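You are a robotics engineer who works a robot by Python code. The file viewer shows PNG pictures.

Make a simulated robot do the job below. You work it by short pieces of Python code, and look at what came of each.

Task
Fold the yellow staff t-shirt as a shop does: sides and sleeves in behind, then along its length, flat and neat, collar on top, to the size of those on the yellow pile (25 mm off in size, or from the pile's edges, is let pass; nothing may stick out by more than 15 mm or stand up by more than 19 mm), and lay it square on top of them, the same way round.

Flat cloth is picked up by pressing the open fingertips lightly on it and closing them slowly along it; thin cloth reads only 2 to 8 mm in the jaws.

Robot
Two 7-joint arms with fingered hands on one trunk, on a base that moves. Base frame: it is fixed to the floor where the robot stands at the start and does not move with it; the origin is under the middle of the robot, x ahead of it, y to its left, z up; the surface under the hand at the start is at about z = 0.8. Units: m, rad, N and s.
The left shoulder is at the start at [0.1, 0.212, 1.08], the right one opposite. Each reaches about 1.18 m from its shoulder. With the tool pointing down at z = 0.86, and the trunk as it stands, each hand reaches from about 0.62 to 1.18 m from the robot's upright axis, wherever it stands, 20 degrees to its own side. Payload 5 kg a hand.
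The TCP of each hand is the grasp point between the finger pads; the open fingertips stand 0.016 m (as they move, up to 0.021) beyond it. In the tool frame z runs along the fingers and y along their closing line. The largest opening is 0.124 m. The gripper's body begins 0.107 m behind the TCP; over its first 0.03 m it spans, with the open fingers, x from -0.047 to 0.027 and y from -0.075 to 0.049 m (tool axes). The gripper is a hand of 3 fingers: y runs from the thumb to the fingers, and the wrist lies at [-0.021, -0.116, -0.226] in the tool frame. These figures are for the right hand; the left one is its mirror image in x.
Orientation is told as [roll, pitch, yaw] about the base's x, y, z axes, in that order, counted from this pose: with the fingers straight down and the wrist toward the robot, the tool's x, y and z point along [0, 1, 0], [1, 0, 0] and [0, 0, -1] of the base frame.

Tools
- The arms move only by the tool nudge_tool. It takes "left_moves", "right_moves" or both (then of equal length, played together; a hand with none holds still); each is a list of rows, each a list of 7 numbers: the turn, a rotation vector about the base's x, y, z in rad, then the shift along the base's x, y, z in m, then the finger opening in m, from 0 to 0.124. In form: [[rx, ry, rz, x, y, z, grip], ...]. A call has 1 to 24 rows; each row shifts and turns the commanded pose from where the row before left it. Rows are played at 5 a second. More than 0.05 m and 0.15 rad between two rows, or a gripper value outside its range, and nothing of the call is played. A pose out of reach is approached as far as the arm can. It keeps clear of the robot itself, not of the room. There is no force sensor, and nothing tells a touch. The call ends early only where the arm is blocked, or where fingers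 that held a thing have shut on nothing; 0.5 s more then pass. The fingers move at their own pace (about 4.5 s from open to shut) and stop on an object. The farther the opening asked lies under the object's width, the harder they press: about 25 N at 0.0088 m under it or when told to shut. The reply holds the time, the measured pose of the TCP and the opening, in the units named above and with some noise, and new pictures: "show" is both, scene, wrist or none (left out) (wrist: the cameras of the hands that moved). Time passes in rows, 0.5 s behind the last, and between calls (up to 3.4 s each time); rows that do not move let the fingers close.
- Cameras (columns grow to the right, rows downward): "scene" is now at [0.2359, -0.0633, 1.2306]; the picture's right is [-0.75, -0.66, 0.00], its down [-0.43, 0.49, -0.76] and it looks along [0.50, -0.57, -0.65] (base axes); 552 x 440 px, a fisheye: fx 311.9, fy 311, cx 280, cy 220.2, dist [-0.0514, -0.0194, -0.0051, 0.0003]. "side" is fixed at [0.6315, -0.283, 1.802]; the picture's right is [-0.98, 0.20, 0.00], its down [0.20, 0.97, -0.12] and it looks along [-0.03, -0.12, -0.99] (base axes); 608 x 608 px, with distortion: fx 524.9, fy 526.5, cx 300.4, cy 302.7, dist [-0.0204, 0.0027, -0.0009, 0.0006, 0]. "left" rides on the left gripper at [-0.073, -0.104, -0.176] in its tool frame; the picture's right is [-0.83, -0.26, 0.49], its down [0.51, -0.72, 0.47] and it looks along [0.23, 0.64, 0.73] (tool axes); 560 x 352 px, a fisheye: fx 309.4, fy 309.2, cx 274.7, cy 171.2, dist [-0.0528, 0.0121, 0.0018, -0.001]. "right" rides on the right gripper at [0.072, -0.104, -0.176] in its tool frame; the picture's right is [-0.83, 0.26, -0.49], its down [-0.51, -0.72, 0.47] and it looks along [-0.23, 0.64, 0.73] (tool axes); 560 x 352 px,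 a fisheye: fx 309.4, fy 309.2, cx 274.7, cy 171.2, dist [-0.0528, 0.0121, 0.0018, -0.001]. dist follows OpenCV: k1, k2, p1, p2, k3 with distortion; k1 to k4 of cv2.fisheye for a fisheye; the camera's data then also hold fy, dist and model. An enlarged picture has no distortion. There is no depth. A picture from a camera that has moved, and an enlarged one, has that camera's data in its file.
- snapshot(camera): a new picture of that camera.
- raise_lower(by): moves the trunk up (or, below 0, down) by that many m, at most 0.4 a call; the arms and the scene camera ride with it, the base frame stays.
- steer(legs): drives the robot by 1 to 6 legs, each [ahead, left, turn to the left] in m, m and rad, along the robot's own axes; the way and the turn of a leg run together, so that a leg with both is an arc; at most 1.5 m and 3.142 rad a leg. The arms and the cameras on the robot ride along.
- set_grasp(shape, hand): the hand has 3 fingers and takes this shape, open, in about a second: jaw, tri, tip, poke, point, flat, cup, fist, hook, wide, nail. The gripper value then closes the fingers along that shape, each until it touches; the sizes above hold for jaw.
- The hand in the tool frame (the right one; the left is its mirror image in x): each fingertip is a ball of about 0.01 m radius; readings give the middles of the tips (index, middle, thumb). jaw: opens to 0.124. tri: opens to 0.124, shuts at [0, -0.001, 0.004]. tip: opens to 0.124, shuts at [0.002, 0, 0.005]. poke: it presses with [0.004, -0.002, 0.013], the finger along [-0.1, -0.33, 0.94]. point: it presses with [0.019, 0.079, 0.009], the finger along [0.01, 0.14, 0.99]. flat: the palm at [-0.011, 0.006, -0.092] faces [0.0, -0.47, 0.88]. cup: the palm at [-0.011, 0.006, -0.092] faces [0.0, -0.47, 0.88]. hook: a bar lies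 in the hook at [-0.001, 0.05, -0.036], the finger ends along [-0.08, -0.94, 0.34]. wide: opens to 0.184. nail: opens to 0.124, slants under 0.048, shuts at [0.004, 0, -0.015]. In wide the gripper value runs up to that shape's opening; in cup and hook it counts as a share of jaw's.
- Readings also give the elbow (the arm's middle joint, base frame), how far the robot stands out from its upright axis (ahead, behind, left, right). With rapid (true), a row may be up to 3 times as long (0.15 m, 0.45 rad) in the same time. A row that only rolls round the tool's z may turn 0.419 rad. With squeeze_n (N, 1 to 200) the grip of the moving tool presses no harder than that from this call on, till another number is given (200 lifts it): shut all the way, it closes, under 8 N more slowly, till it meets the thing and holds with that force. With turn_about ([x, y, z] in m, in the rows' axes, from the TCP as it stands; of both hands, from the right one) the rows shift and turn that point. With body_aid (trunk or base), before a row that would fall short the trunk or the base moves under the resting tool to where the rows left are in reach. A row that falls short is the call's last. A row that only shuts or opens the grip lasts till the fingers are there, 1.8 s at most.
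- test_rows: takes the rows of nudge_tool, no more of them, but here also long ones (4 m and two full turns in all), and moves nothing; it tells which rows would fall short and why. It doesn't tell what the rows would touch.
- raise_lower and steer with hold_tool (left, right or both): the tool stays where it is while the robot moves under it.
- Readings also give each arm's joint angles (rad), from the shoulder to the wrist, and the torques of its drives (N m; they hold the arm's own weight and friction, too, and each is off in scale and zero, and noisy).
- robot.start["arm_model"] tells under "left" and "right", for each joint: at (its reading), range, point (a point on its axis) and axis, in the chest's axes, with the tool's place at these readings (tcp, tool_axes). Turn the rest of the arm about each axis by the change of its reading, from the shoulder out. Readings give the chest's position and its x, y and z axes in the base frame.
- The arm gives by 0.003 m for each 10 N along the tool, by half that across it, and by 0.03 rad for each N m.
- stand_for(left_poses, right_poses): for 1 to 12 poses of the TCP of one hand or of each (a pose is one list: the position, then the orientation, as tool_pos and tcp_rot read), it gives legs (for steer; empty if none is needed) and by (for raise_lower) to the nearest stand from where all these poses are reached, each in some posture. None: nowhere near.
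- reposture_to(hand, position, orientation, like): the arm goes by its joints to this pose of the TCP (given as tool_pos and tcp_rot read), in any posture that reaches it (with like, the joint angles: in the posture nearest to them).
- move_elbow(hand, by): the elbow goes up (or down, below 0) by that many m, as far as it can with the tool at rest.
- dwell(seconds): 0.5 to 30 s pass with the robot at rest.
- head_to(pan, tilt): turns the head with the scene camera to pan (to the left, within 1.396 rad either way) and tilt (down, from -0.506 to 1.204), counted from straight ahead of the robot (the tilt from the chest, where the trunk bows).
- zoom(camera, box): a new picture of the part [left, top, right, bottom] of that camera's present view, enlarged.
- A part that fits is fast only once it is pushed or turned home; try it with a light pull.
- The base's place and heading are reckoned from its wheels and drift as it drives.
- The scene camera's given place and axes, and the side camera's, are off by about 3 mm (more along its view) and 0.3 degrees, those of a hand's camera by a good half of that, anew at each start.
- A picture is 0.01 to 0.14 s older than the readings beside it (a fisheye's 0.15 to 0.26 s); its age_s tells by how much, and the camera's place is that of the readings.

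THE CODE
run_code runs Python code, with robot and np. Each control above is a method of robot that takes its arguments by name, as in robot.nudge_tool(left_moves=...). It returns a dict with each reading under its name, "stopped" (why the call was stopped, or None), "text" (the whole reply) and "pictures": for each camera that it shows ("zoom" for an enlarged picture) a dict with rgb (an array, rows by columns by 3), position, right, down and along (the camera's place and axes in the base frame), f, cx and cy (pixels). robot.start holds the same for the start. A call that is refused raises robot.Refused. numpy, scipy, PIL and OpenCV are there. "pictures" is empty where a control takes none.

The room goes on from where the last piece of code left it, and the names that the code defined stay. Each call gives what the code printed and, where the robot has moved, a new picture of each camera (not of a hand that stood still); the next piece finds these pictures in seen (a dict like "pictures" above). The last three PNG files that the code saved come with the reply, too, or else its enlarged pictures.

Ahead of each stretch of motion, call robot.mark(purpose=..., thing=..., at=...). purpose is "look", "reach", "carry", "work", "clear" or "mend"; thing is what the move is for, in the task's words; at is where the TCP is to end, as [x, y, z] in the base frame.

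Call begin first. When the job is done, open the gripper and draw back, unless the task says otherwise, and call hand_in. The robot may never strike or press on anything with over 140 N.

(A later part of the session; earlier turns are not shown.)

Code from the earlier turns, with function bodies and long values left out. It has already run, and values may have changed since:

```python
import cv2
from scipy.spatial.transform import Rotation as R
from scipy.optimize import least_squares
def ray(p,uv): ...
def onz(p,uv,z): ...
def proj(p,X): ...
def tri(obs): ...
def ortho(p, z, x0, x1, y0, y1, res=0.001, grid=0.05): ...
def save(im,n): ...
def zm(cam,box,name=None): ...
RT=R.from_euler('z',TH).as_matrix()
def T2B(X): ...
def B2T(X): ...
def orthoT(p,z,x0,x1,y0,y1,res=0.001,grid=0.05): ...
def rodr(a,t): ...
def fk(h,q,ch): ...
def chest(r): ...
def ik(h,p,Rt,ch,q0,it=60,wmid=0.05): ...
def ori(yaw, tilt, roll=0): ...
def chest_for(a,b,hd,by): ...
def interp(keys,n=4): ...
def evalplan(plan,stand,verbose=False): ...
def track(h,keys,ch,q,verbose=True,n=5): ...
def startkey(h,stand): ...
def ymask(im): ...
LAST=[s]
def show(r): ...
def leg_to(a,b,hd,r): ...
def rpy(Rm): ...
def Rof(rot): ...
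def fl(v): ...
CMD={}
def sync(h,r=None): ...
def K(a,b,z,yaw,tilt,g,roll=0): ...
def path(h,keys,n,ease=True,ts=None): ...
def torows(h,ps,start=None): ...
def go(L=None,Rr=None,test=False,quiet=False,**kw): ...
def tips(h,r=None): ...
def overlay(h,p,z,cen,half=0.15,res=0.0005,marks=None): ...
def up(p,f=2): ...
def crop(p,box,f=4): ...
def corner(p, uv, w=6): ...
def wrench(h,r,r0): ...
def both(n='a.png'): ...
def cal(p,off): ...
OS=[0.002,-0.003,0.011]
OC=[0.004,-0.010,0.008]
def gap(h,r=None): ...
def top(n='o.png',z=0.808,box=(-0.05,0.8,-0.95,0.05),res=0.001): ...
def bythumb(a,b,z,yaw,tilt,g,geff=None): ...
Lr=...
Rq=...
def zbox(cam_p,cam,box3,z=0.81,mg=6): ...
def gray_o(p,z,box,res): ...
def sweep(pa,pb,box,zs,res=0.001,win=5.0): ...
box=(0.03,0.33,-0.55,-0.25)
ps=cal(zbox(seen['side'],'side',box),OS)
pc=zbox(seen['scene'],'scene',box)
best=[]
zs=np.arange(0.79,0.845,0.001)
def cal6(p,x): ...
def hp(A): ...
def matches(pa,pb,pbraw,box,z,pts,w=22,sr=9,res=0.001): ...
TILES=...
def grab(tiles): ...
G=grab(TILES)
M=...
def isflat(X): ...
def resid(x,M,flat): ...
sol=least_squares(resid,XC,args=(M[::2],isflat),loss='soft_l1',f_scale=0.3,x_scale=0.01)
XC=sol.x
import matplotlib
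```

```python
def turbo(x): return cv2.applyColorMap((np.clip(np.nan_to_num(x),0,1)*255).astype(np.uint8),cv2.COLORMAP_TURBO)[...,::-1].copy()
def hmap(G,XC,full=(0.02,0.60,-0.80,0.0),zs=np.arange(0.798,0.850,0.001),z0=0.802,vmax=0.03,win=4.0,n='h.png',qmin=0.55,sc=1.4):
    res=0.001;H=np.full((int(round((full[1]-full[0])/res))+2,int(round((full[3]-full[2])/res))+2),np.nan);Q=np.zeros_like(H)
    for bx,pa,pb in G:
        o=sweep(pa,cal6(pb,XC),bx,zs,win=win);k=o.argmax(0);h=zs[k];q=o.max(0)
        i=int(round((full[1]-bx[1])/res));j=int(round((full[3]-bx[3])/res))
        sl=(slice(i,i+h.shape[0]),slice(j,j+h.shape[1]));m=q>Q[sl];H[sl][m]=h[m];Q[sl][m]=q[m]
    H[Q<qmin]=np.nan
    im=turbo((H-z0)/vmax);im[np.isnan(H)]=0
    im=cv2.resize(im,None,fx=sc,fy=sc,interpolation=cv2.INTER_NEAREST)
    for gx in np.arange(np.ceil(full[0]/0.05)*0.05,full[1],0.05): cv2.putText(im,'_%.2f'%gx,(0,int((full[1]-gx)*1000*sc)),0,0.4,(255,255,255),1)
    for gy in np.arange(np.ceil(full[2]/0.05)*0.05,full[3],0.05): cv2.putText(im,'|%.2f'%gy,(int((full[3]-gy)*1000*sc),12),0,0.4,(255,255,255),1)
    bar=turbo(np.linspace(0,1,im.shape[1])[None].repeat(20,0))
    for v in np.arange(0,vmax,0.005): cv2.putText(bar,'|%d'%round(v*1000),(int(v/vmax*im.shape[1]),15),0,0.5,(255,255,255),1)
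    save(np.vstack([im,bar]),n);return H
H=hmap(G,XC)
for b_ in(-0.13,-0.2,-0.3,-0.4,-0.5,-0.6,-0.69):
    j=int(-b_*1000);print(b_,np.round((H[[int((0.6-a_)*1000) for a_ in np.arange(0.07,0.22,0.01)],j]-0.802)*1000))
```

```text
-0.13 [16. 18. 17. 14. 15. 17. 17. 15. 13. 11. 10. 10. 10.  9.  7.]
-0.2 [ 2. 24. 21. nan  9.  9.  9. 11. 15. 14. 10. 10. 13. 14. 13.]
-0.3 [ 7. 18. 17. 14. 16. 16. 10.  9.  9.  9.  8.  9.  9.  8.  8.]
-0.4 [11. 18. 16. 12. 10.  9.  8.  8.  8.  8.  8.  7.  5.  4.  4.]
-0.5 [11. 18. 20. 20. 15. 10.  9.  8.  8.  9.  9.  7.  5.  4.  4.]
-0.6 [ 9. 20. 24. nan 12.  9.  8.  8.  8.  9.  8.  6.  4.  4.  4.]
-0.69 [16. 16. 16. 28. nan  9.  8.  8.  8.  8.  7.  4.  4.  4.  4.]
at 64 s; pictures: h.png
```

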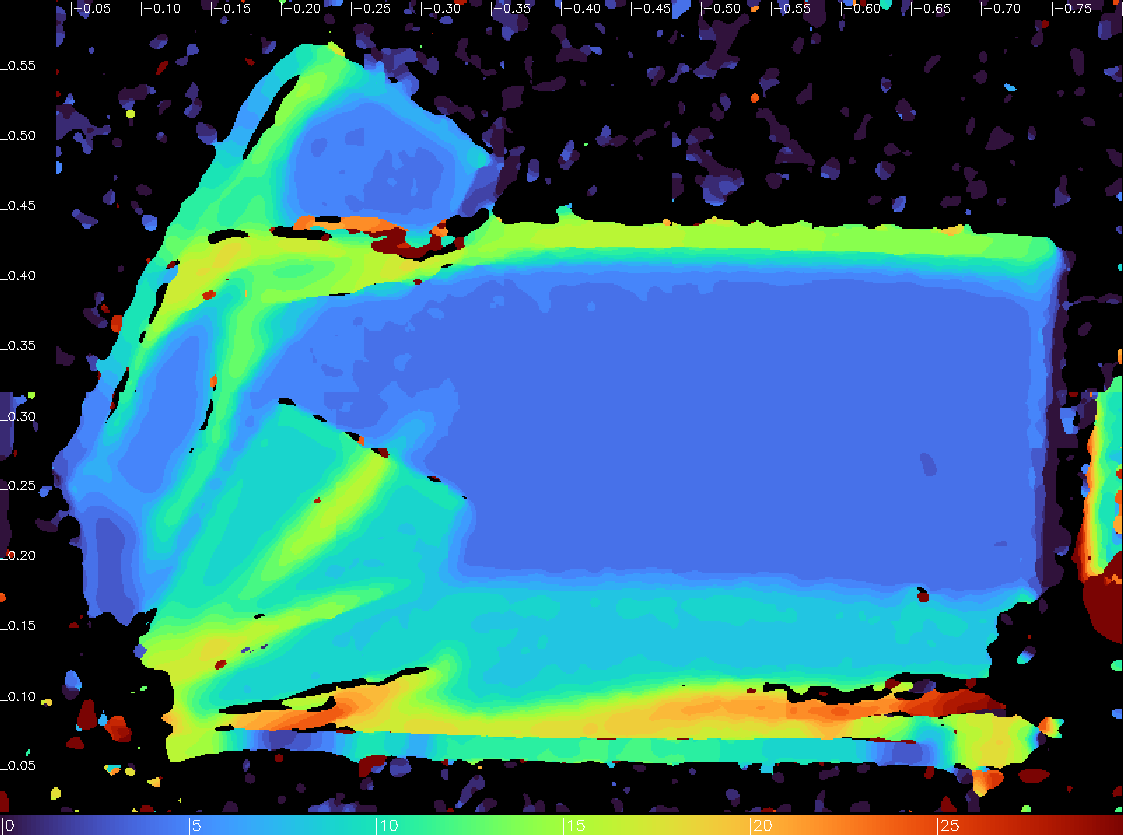

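```python
robot.mark(purpose='clear',thing='yellow staff t-shirt: hands off the first side fold',at=fl(T2B(CMD['left'][:3]+[0,0,0.08])))
r=robot.raise_lower(by=0.08);show(r);print(r['chest position'],r['chest axes'])
def recal(G,XC,isflat,zf=0.806,zm_=0.807):
    M=[]
    for bx,pa,pb in G:
        pts=[(a_,b_) for a_ in np.arange(bx[0]+0.035,bx[1]-0.03,0.03) for b_ in np.arange(bx[2]+0.035,bx[3]-0.03,0.03)]
        M+=matches(pa,cal6(pb,XC),pb,bx,zm_,pts)
    D=[(ray(pa,ua)[0]@RT,B2T(pa['position']),ray(pb,ub)[0]@RT,B2T(pb['position']),isflat(Xa)) for pa,ua,pb,ub,Xa,sc_ in M]
    d1=np.array([d[0] for d in D]);o1=np.array([d[1] for d in D]);d2=np.array([d[2] for d in D]);o2=np.array([d[3] for d in D]);f=np.array([d[4] for d in D])
    def res(x):
        e=R.from_rotvec(x[3:]).apply(d2);o=o2+x[:3];n=np.cross(d1,e);nn=np.linalg.norm(n,axis=1)
        ep=((o-o1)*n).sum(1)/nn;t=(np.cross(o-o1,e)*n).sum(1)/nn**2;z=o1[:,2]+t*d1[:,2]
        return np.r_[ep*1000,500*(z[f]-zf),(x-XC)/0.004]
    sol=least_squares(res,XC,loss='soft_l1',f_scale=0.3,x_scale=0.01);print('recal',len(M),f.sum(),sol.x,np.median(np.abs(sol.fun)));return sol.x
G=grab(TILES);XC=recal(G,XC,isflat);H=hmap(G,XC)
top();
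a=zm('left',[230,130,450,350],'a.png')
```

```text
stopped: None t 65.5 base [0.0619, -0.4272, -0.207] T [-0.3905 -0.4251]
left T [ 0.0698 -0.1     0.9195] rot [-0.005, -0.378, -0.192] w 0.0679 q [0.457, 1.461, -1.098, 2.407, -0.346, -0.955, 1.735]
right T [ 0.0726 -0.7032  0.9194] rot [0.003, -0.378, -0.192] w 0.069 q [0.026, 1.183, -0.557, 2.428, -0.223, -1.005, 1.354]
[0.0595, -0.4268, 1.3692] [[0.9633, -0.1978, -0.1816], [0.2011, 0.9796, 0.0], [0.1779, -0.0365, 0.9834]]
recal 321 58 [-0.0019 -0.0038  0.0094 -0.0059 -0.0061  0.0032] 0.09859368789233436
at 66 s; pictures: scene, right, left, side, h.png, o.png, a.png
```

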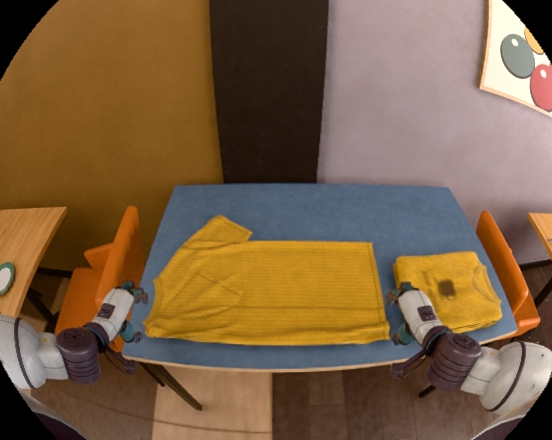

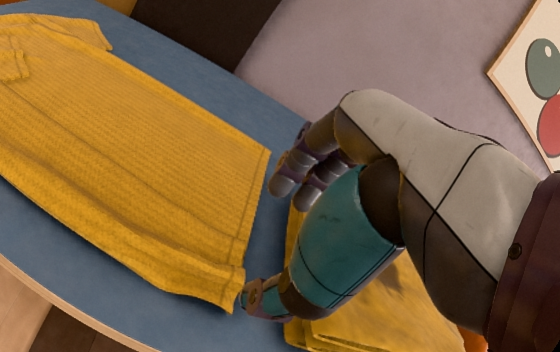

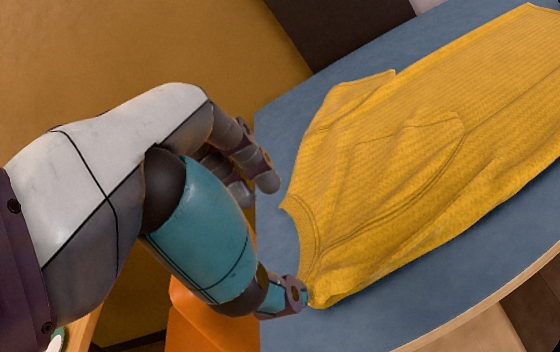

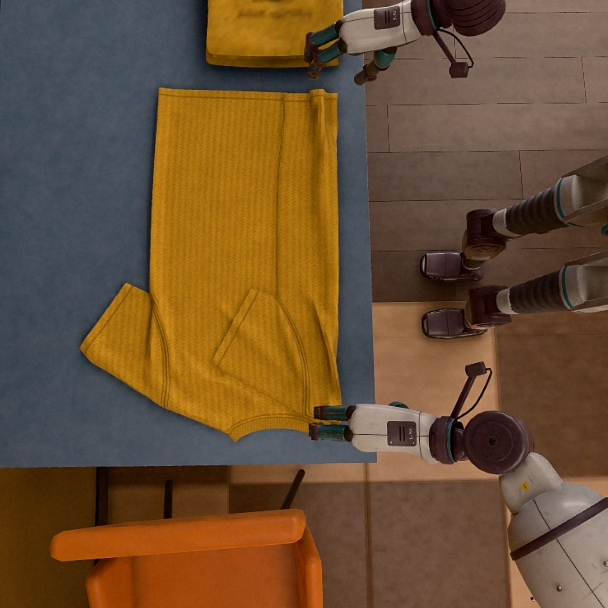

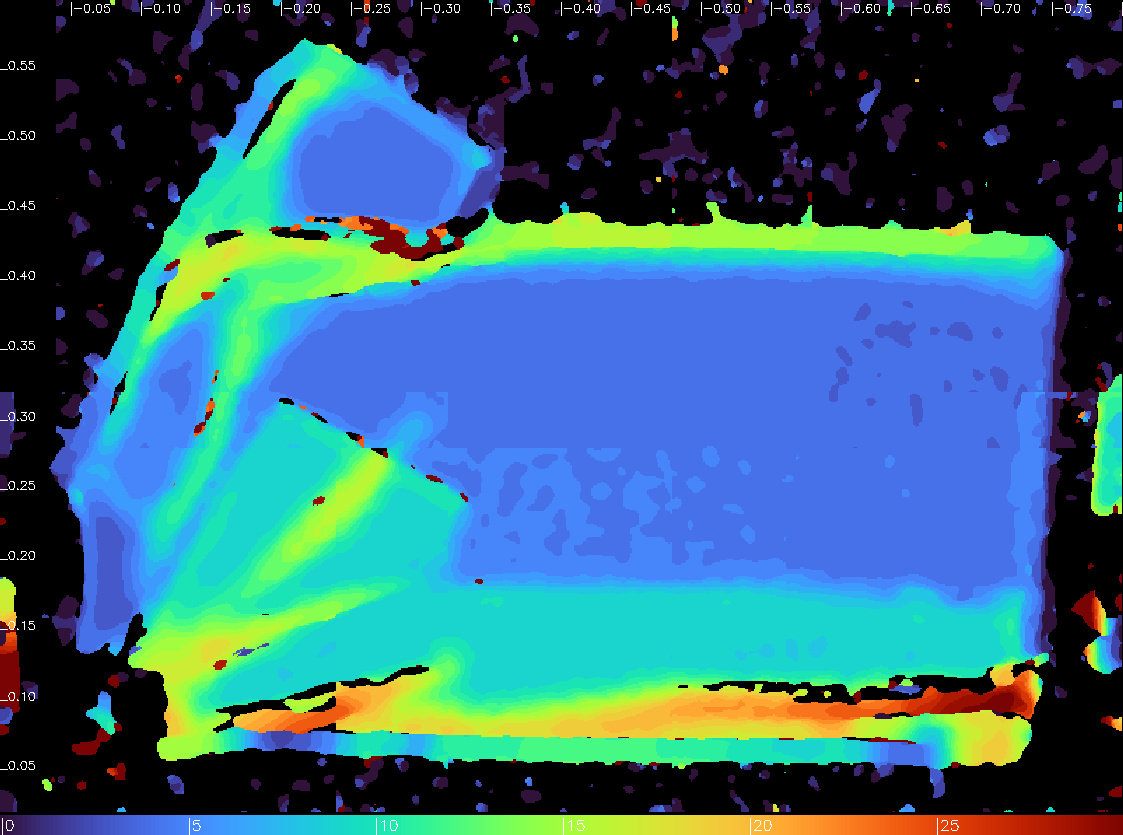

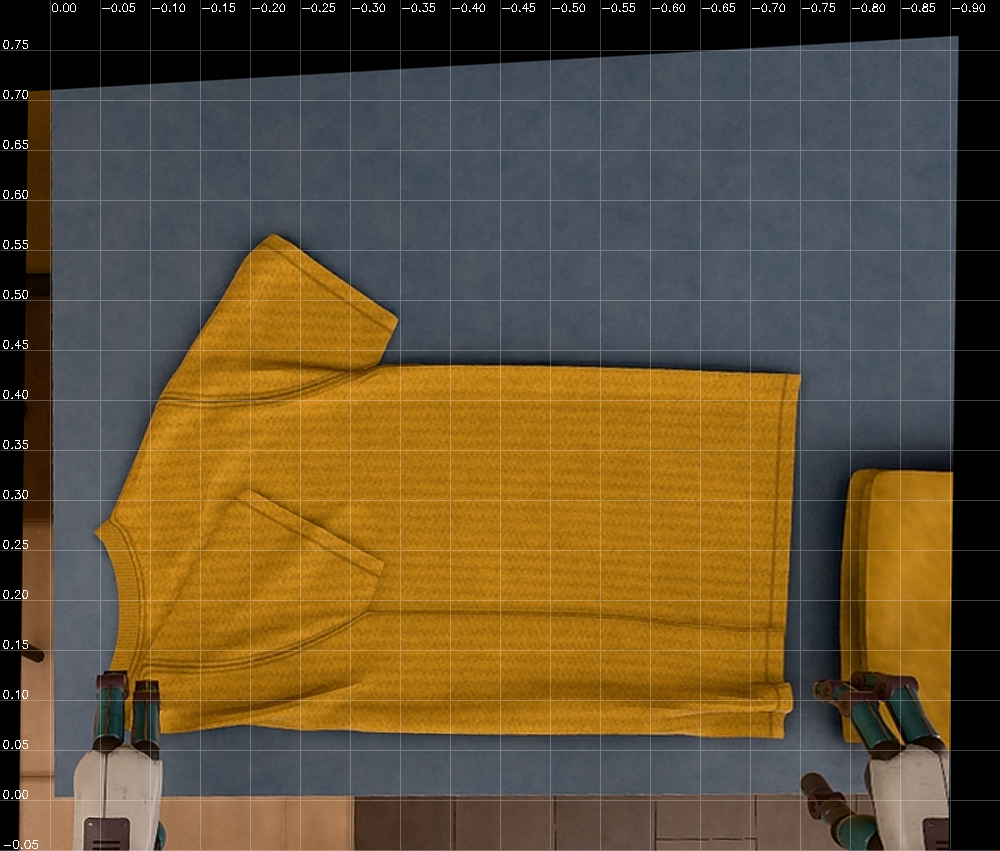

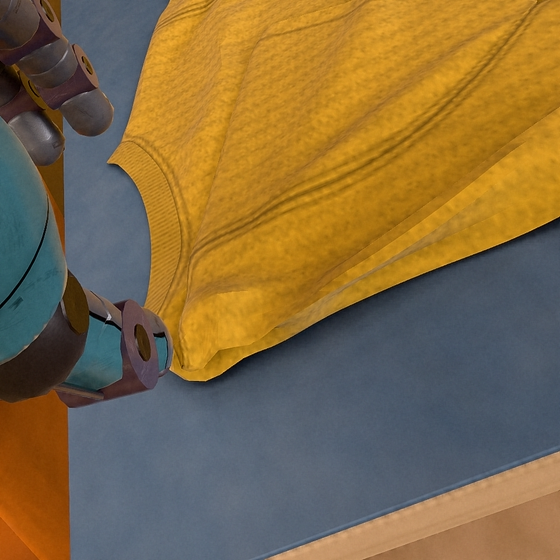

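```python
c=zm('scene',[138,290,208,360]);d=zm('scene',[335,290,405,360]);save(np.hstack([c['rgb'],d['rgb']]),'c.png')
a=zm('side',[270,75,350,155]);b=zm('right',[150,230,270,350]);save(np.hstack([a['rgb'],cv2.resize(b['rgb'],(608,608))]),'a.png')
e_=zm('scene',[150,205,270,325],'b.png')
```

```text
at 66 s; pictures: c.png, a.png, b.png
```

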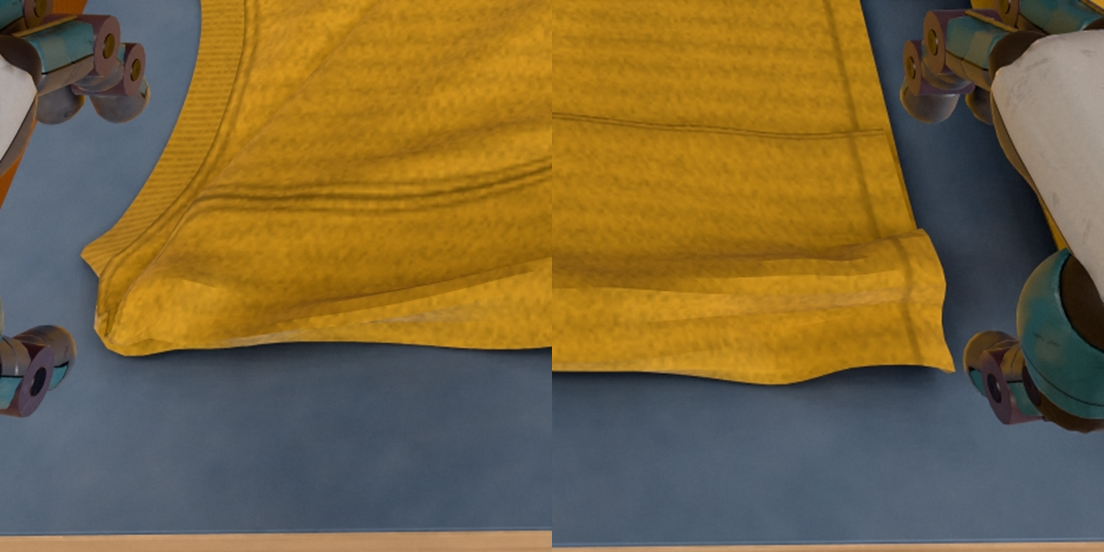

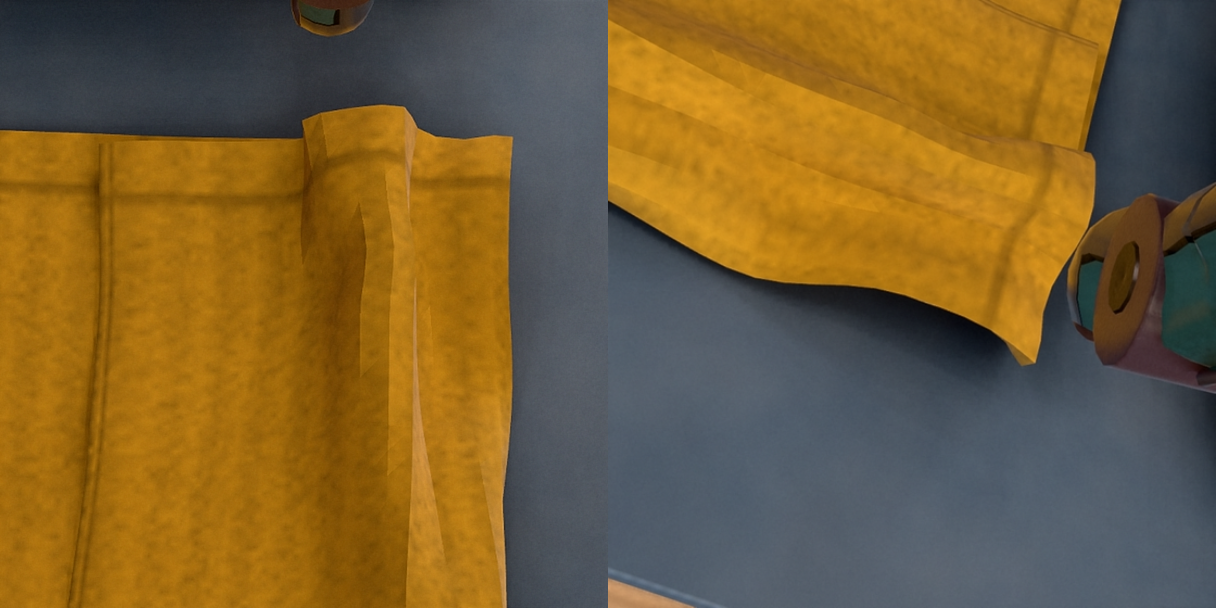

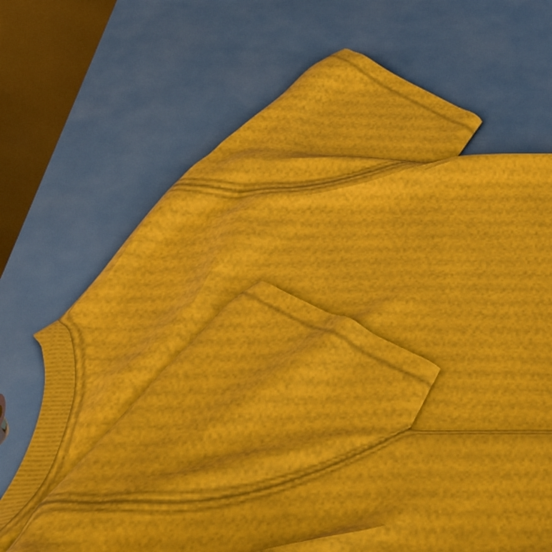

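```python
def Hat(H,a_,b_,full=(0.02,0.60,-0.80,0.0)):
    i=int(round((full[1]-a_)*1000));j=int(round((full[3]-b_)*1000))
    if not(8<i<H.shape[0]-8 and 8<j<H.shape[1]-8): return np.nan,9
    w=H[i-8:i+9,j-8:j+9]
    return (np.nan,9) if np.isnan(w).any() else (float(w.mean()),float(np.ptp(w)))
def handcal(h,box,H,full=(0.02,0.60,-0.80,0.0),x0=None,zl=(0.806,0.810)):
    sH=robot.snapshot(camera=h)['pictures'][h];sS=robot.snapshot(camera='side')['pictures']['side']
    ph=zbox(sH,h,box);pa=cal(zbox(sS,'side',box),OS);x=np.zeros(6) if x0 is None else np.array(x0,float)
    for it in range(2):
        X=[];U=[]
        for z in zl:
            pts=[(a_,b_) for a_ in np.arange(box[0]+0.03,box[1]-0.03,0.015) for b_ in np.arange(box[2]+0.03,box[3]-0.03,0.015) if abs(Hat(H,a_,b_,full)[0]-z)<0.002 and Hat(H,a_,b_,full)[1]<0.0035]
            for m in matches(pa,cal6(ph,x),ph,box,z,pts,w=14,sr=14 if it==0 else 4):
                if m[5]<0.6: continue
                X.append(onz(pa,m[1],Hat(H,m[4][0],m[4][1],full)[0])[0]);U.append(m[3])
        if len(X)<8: print('few',len(X));return None
        X=np.array(X);U=np.array(U)
        sol=least_squares(lambda x:np.r_[(proj(cal6(ph,x),X)-U).ravel(),x[3:]/0.01],x,loss='cauchy',f_scale=1.0,x_scale=0.01);x=sol.x
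    tcp=B2T(LAST[0][h+'_tool_pos']);c=B2T(ph['position'])
    off=x[:3]+np.cross(x[3:],tcp-c)
    print(h,len(X),'cam',x,'res',np.median(np.abs(sol.fun)).round(2),'TCP true-told mm',np.round(off*1000,1));return x
xl=handcal('left',(0.10,0.42,-0.50,-0.12),H);xr=handcal('right',(0.10,0.42,-0.74,-0.42),H)
```

```text
left 282 cam [-0.0014  0.0011  0.0016  0.0004  0.0044  0.0026] res 0.07 TCP true-told mm [-2.1  1.6  0.9]
right 315 cam [-0.0034 -0.0011  0.0093  0.0095  0.01   -0.0129] res 0.05 TCP true-told mm [-5.6 -2.   7. ]
at 66 s; pictures: 136_zoom.png, 139_zoom.png, 140_zoom.png
```

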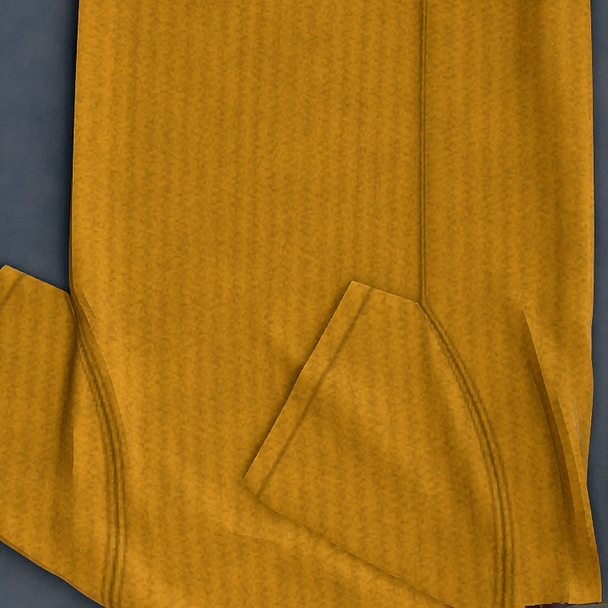

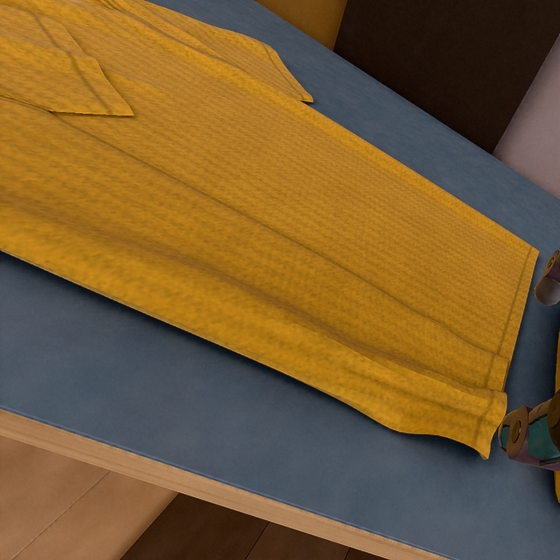

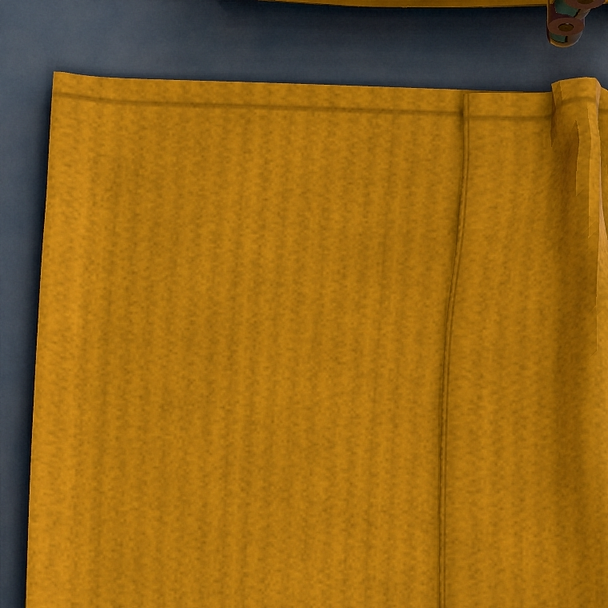

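```python
OFF={'left':np.array([0.002,-0.0015,-0.001]),'right':np.array([0.005,0.002,-0.004])}
def byfing(h,a,b,z,yaw,tilt,g):
    off=RT.T@ori(yaw,tilt)@np.array([0.0035 if h=='left' else -0.0035,g/2+0.010,0.005])
    p=np.array([a,b,z])-off+OFF[h]
    return K(*p,yaw,tilt,g)
for h in('left','right'): sync(h);CMD[h][5]=0;CMD[h][6]=0.07
g=0.07
kl=[byfing('left',0.115,-0.205,0.875,0,2,g),byfing('left',0.098,-0.215,0.837,0,-3,g)];kr=[byfing('right',0.122,-0.692,0.88,0,2,g),byfing('right',0.108,-0.69,0.844,0,-3,g)]
L=list(path('left',kl,8));Rr=list(path('right',kr,8))
L+=[byfing('left',a_,-0.215,z,0,-3,g) for a_,z in[(0.092,0.832),(0.085,0.828),(0.078,0.825),(0.072,0.8225),(0.067,0.8205),(0.066,0.819)]]
Rr+=[byfing('right',a_,-0.69,z,0,-3,g) for a_,z in[(0.103,0.839),(0.097,0.833),(0.091,0.828),(0.085,0.824),(0.080,0.821),(0.078,0.819)]]
t_=go(L,Rr,test=True)
if 'every row' in t_['text']:
    robot.mark(purpose='work',thing='yellow staff t-shirt: smooth the first side fold flat',at=fl(T2B(L[-1][:3])))
    r=go(L,Rr);print(tips('left'),tips('right'));top();both();
```

```text
left 14 max step [0.03  0.079]
right 14 max step [0.015 0.097]
every row is in reach
left fingertips at the last pose, as now bent (base frame): [[0.549, -0.322, 0.819], [0.553, -0.297, 0.819], [0.462, -0.296, 0.825]]
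right fingertips at the last pose, as now bent (base frame): [[0.479, -0.763, 0.817], [0.474, -0.788, 0.817], [0.389, -0.755, 0.823]]
l t 68.8 T [ 0.0235 -0.2199  0.8266] err [0.2 0.1 1.3] rerr [-0.002 -0.     0.001] w 0.0683 tq [13.8, 19.92, 11.3, 10.16, -0.83, 0.37, -0.05]
r t 68.8 T [ 0.039  -0.6848  0.8247] err [ 0.7 -0.3  2.4] rerr [-0.002 -0.003  0.003] w 0.069 tq [10.51, 22.99, 12.82, 12.8, -0.4, 0.83, -0.15]
[[ 0.0679 -0.2288  0.819 ]
 [ 0.0672 -0.2036  0.8194]
 [-0.0227 -0.2205  0.825 ]] [[ 0.0841 -0.6758  0.8174]
 [ 0.0826 -0.7009  0.817 ]
 [-0.0071 -0.6846  0.8223]]
at 69 s; pictures: scene, right, left, side, o.png, a.png
```

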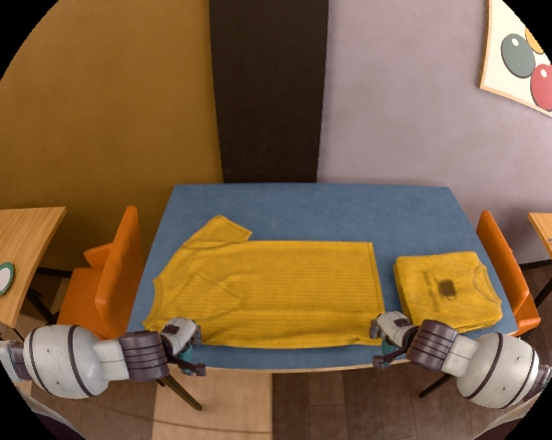

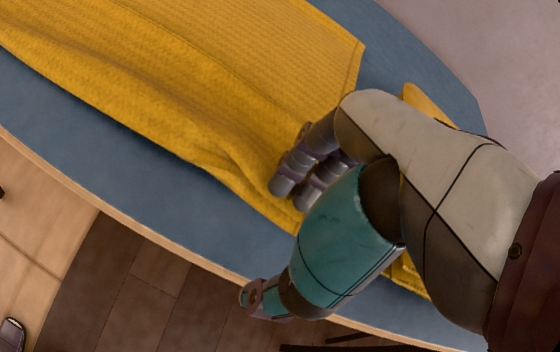

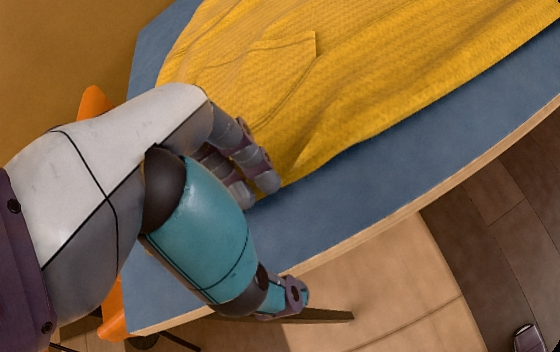

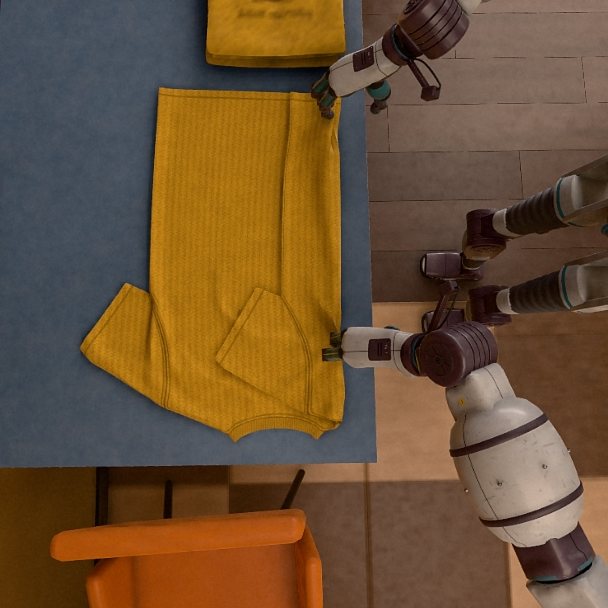

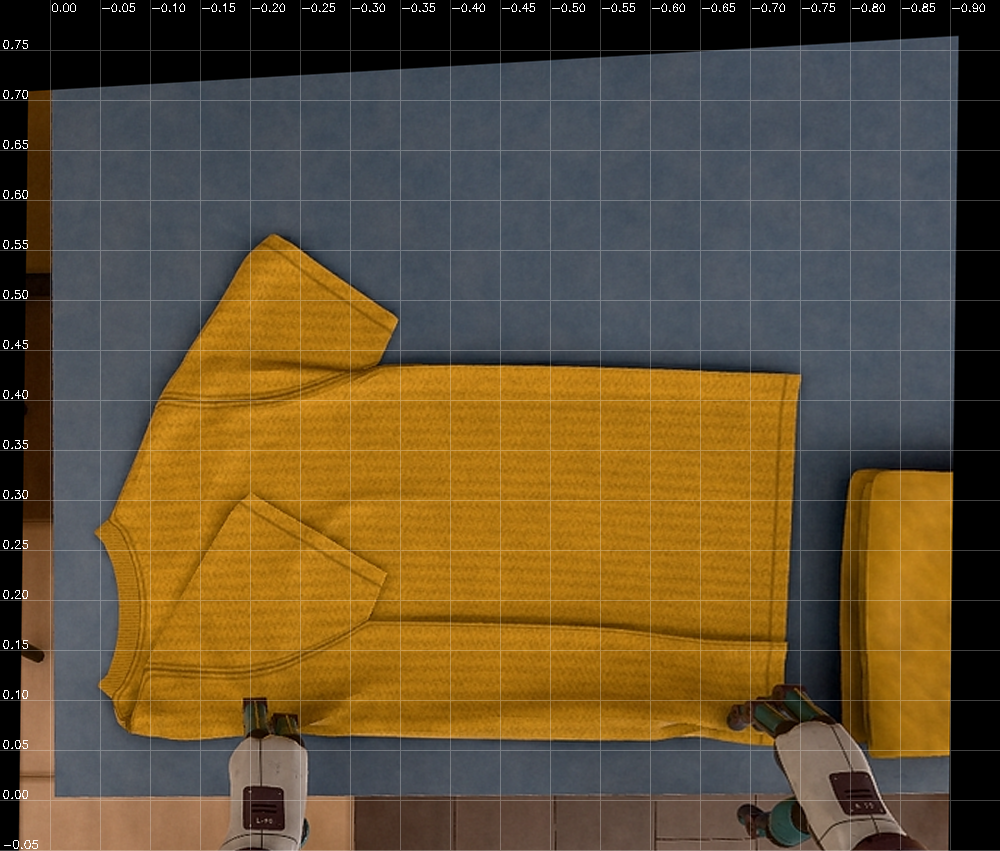

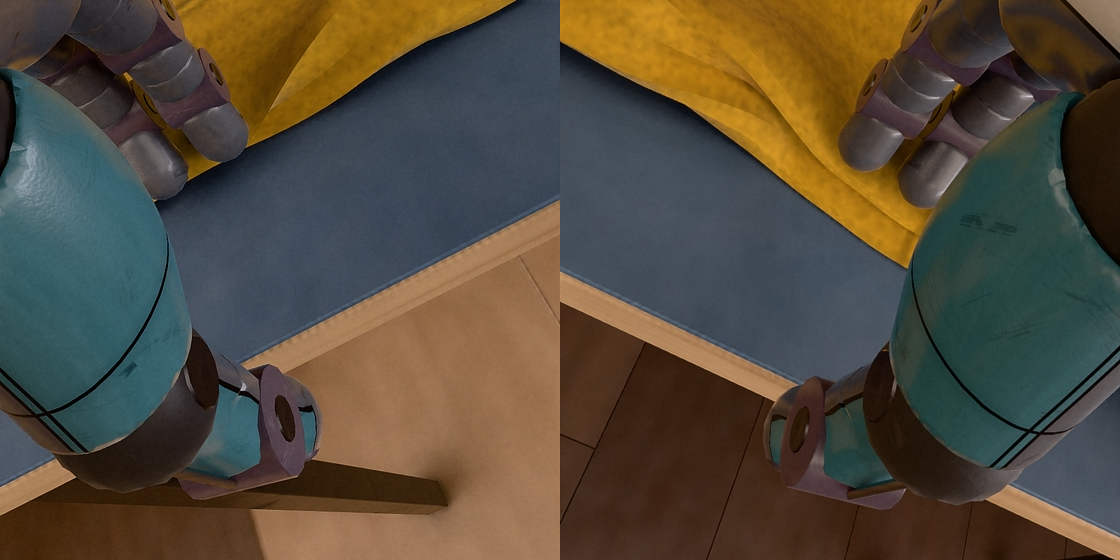

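```python
def prof(H,bs,as_,full=(0.02,0.60,-0.80,0.0)):
    print('a    ',np.round(as_*1000).astype(int))
    for b_ in bs:
        print(b_,np.round((H[[int(round((full[1]-a_)*1000)) for a_ in as_],int(round((full[3]-b_)*1000))]-0.802)*1000))
G=grab(TILES[:3]);H=hmap(G,XC,full=(0.02,0.32,-0.80,0.0))
prof(H,[-0.08,-0.1,-0.13,-0.16,-0.3,-0.35,-0.4,-0.5,-0.55,-0.6,-0.65],np.arange(0.06,0.17,0.01),full=(0.02,0.32,-0.80,0.0))
```

```text
a     [ 60  70  80  90 100 110 120 130 140 150 160 170]
-0.08 [nan nan nan nan nan 13. 11.  9.  7.  7. nan nan]
-0.1 [nan nan nan nan nan 16. 15. 13. 11.  9.  7.  5.]
-0.13 [nan nan nan  9. nan nan nan 12. 12. 12. 13. 11.]
-0.16 [nan nan nan nan nan nan nan nan nan 35. 13. 10.]
-0.3 [ 6.  6. 16. 15. 16. nan  9.  8.  8.  8.  9.  9.]
-0.35 [ 2. nan 13. 11.  9. 10. 10.  9.  8.  7. 10. 12.]
-0.4 [ 2. nan 15. 11.  7.  7.  7.  7.  8.  8. 10. 14.]
-0.5 [ 5. 14. 20. 21. nan  9.  7.  7.  7.  8. 10. 16.]
-0.55 [ 7. 16. 23. 23. nan 11.  8.  7.  7.  8. 11. 16.]
-0.6 [10. 17. 26. 25. nan 13. 10.  8.  8. 10. 17. 17.]
-0.65 [ 1. 14. 18. 18. 16. 12. 10. 10. 12. 16. 17. nan]
at 69 s; pictures: h.png
```

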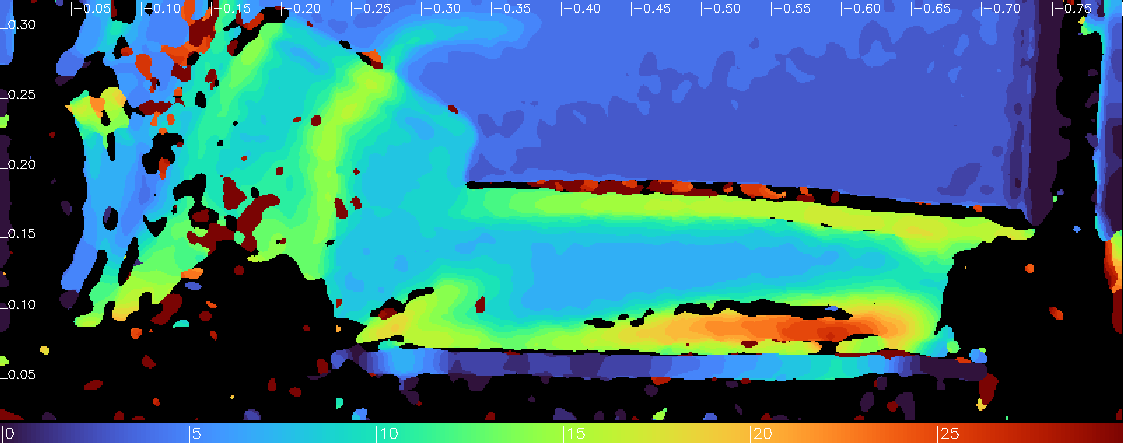

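```python
kl=[byfing('left',0.067,-0.217,0.84,0,-3,g),byfing('left',0.074,-0.26,0.856,0,-3,g),byfing('left',0.078,-0.30,0.85,0,-3,g)]
kr=[byfing('right',0.078,-0.688,0.845,0,-3,g),byfing('right',0.078,-0.63,0.862,0,-3,g),byfing('right',0.078,-0.575,0.853,0,-3,g)]
r=go(path('left',kl,8),path('right',kr,8));top();both()
G=grab(TILES);XC=recal(G,XC,isflat);H=hmap(G,XC)
```

```text
l t 70.9 T [ 0.0356 -0.3056  0.8577] err [ 0.2 -0.6  1.4] rerr [-0.002 -0.     0.002] w 0.0683 tq [17.72, 14.29, 11.65, 10.46, -0.84, 0.48, -0.07]
r t 70.9 T [ 0.0388 -0.5695  0.8593] err [0.5 0.  3. ] rerr [-0.002 -0.003  0.003] w 0.069 tq [12.46, 15.46, 11.39, 13.85, -0.8, 1.05, -0.11]
recal 292 58 [ 0.001  -0.0037  0.0065 -0.0065 -0.0057  0.0033] 0.10091230020364107
at 71 s; pictures: scene, right, left, side, o.png, a.png, h.png
```

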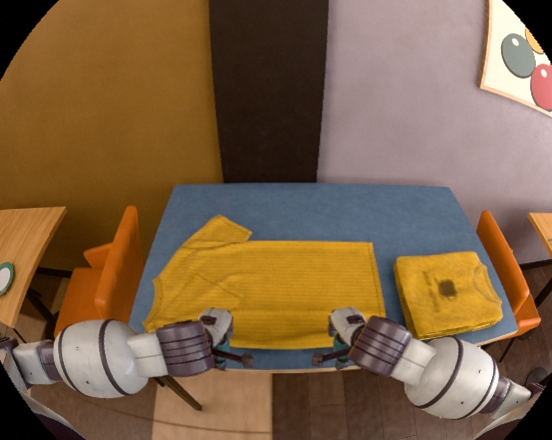

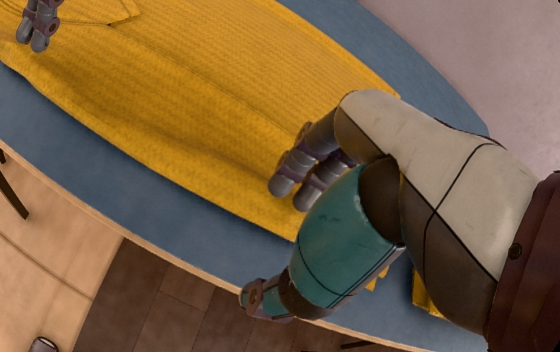

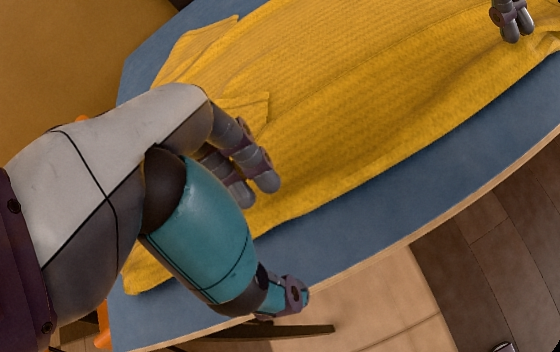

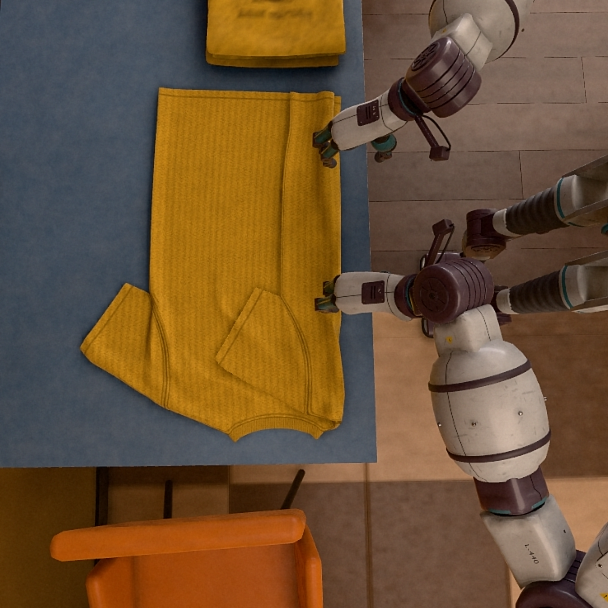

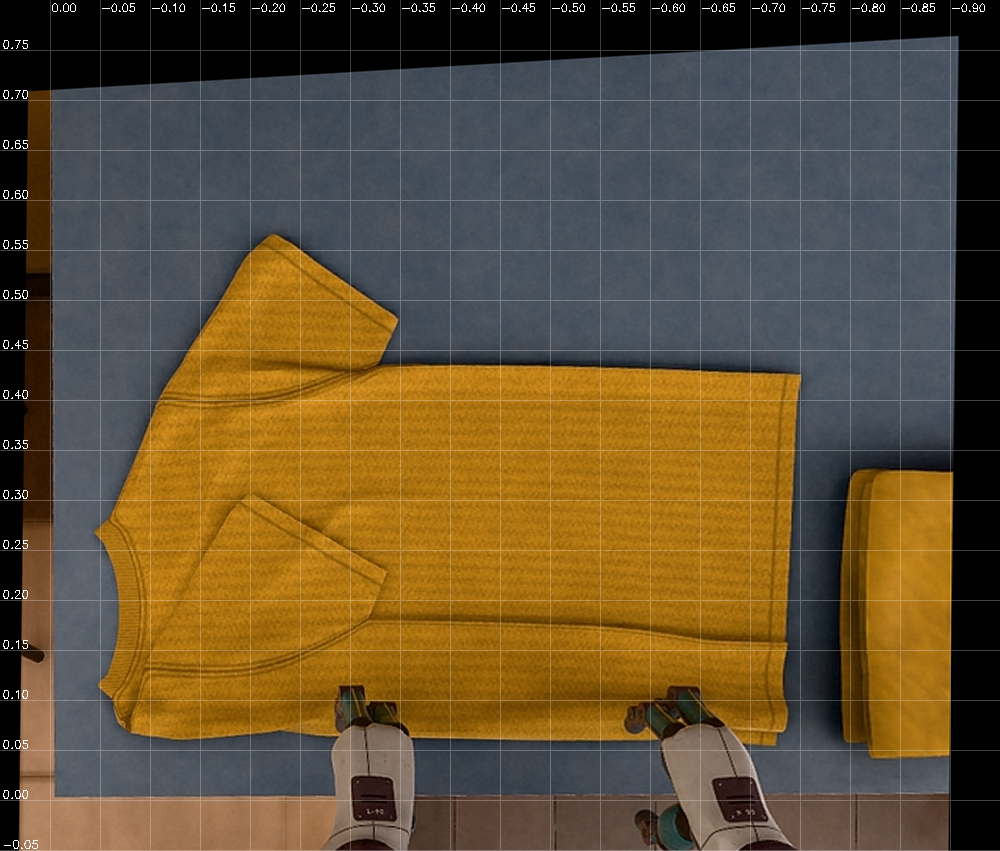

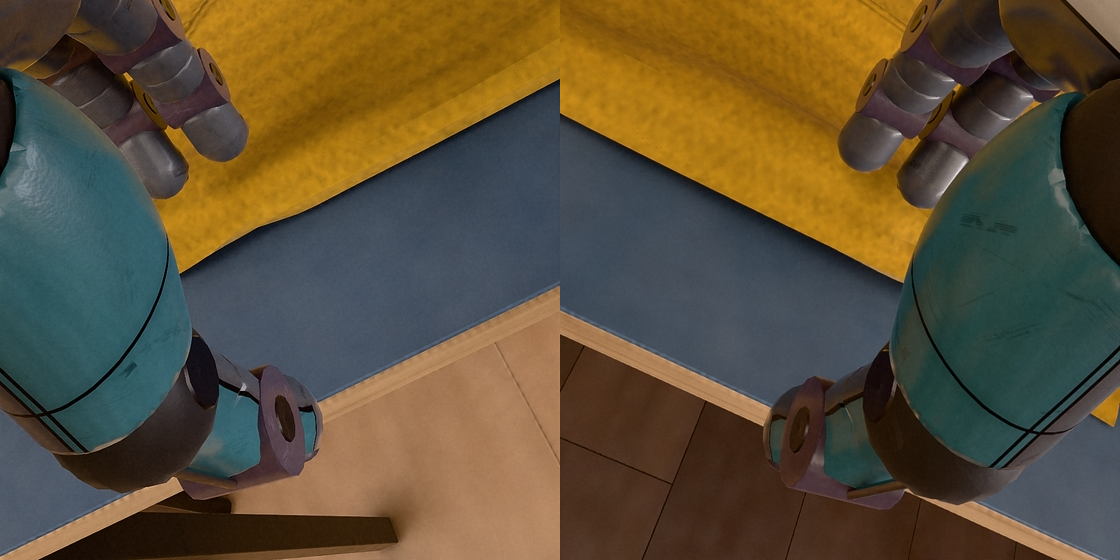

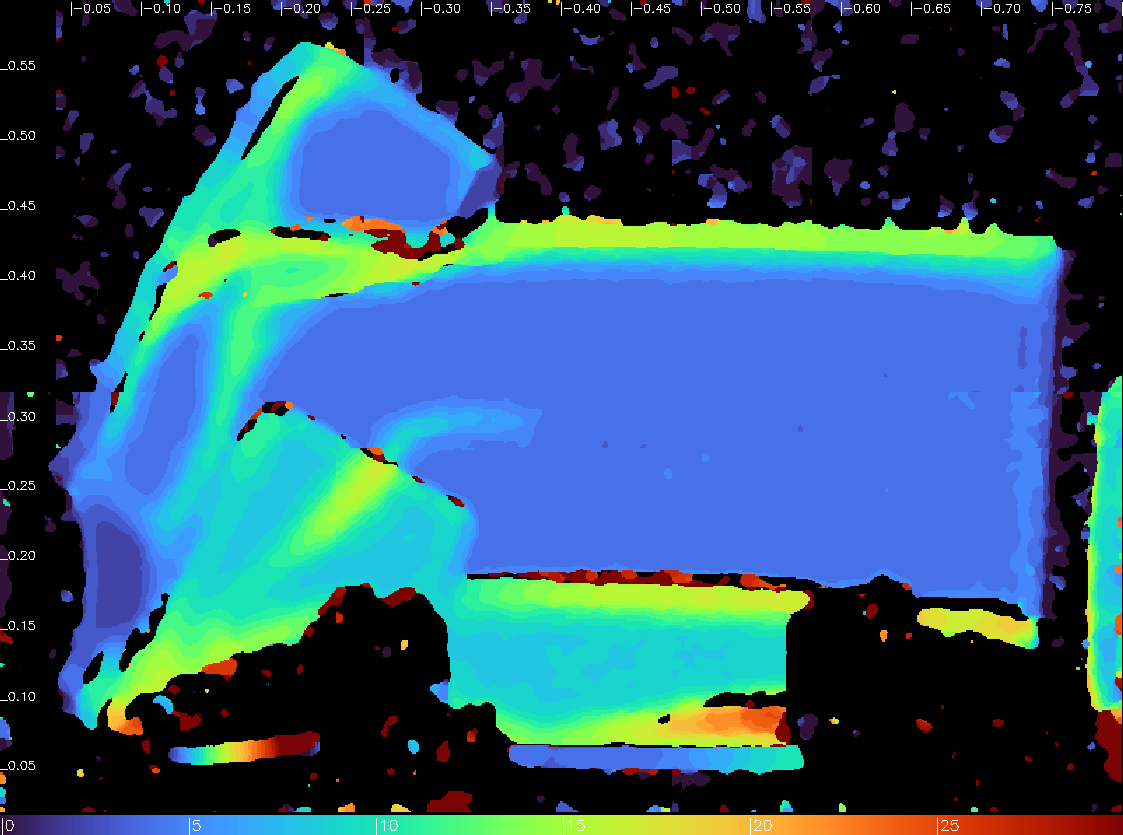

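```python
a=zm('side',[275,75,355,155]);b=zm('side',[280,365,360,445]);save(np.hstack([a['rgb'],b['rgb']]),'a.png')
print(LAST[0]['chest position'],LAST[0]['chest axes'])
```

```text
[0.0594, -0.4268, 1.3688] [[0.9631, -0.1978, -0.1827], [0.2011, 0.9796, 0.0], [0.179, -0.0367, 0.9832]]
at 71 s; pictures: a.png
```

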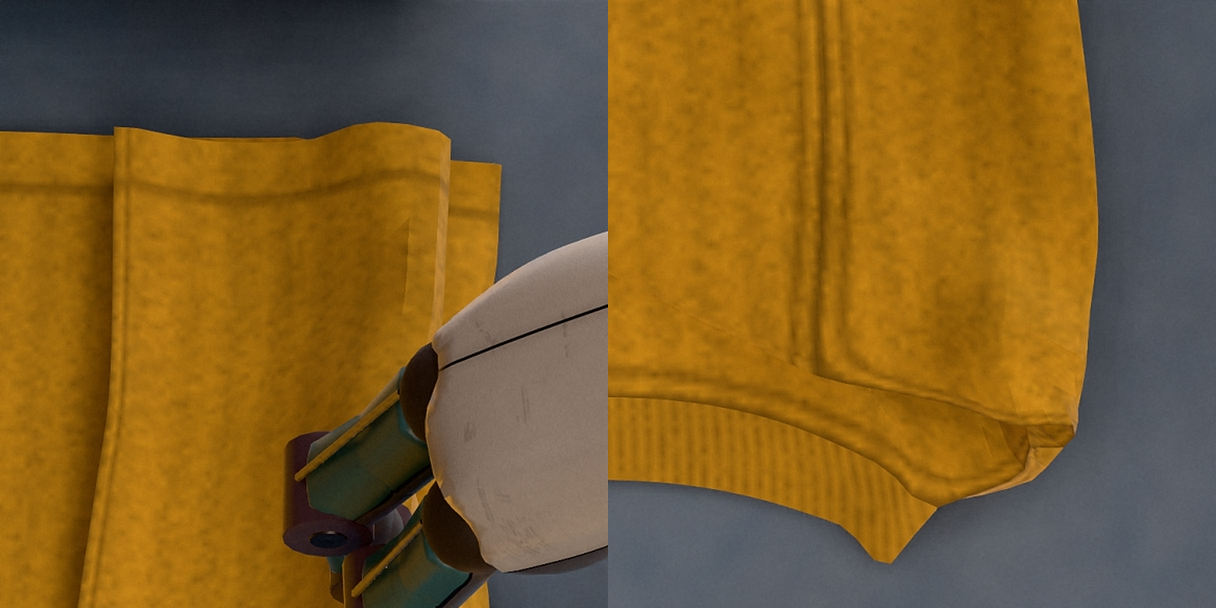

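```python
xl=handcal('left',(0.10,0.42,-0.66,-0.32),H,x0=xl);xr=handcal('right',(0.10,0.42,-0.62,-0.30),H,x0=xr)
def tipviews(h,idx=0,hw=22):
    X=T2B(tips(h)[idx]);out=[]
    for c,x in(('left',xl),('right',xr)):
        p=robot.snapshot(camera=c)['pictures'][c];u=proj(cal6(p,x),X)[0];u=np.clip(u,[hw,hw],[560-hw,352-hw])
        z=cal6(zm(c,[u[0]-hw,u[1]-hw,u[0]+hw,u[1]+hw]),x);im=z['rgb'].copy();v=proj(z,X)[0]
        rad=z['f']*0.009/((X-z['position'])@z['along']);cv2.circle(im,(int(v[0]),int(v[1])),int(rad),(255,0,0),1);out.append((z,im,v,rad))
    return out
TR=tipviews('right');TL=tipviews('left')
save(np.vstack([np.hstack([t[1] for t in TR]),np.hstack([t[1] for t in TL])]),'a.png');print([(t[2],t[3]) for t in TR+TL])
```

```text
left 273 cam [-0.002  -0.0005  0.0007  0.0041  0.0012  0.0022] res 0.02 TCP true-told mm [-2.3  0.4  0.9]
right 258 cam [-0.0015 -0.0015  0.0068  0.0053  0.012  -0.0122] res 0.03 TCP true-told mm [-4.6 -1.7  5.2]
[(array([243.9295, 310.8725]), np.float64(61.33799423990355)), (array([283.3876, 282.3823]), np.float64(75.3374801272328)), (array([285.4657, 284.3002]), np.float64(76.74759361331056)), (array([325.7141, 313.0367]), np.float64(59.76834657545075))]
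at 71 s; pictures: a.png
```

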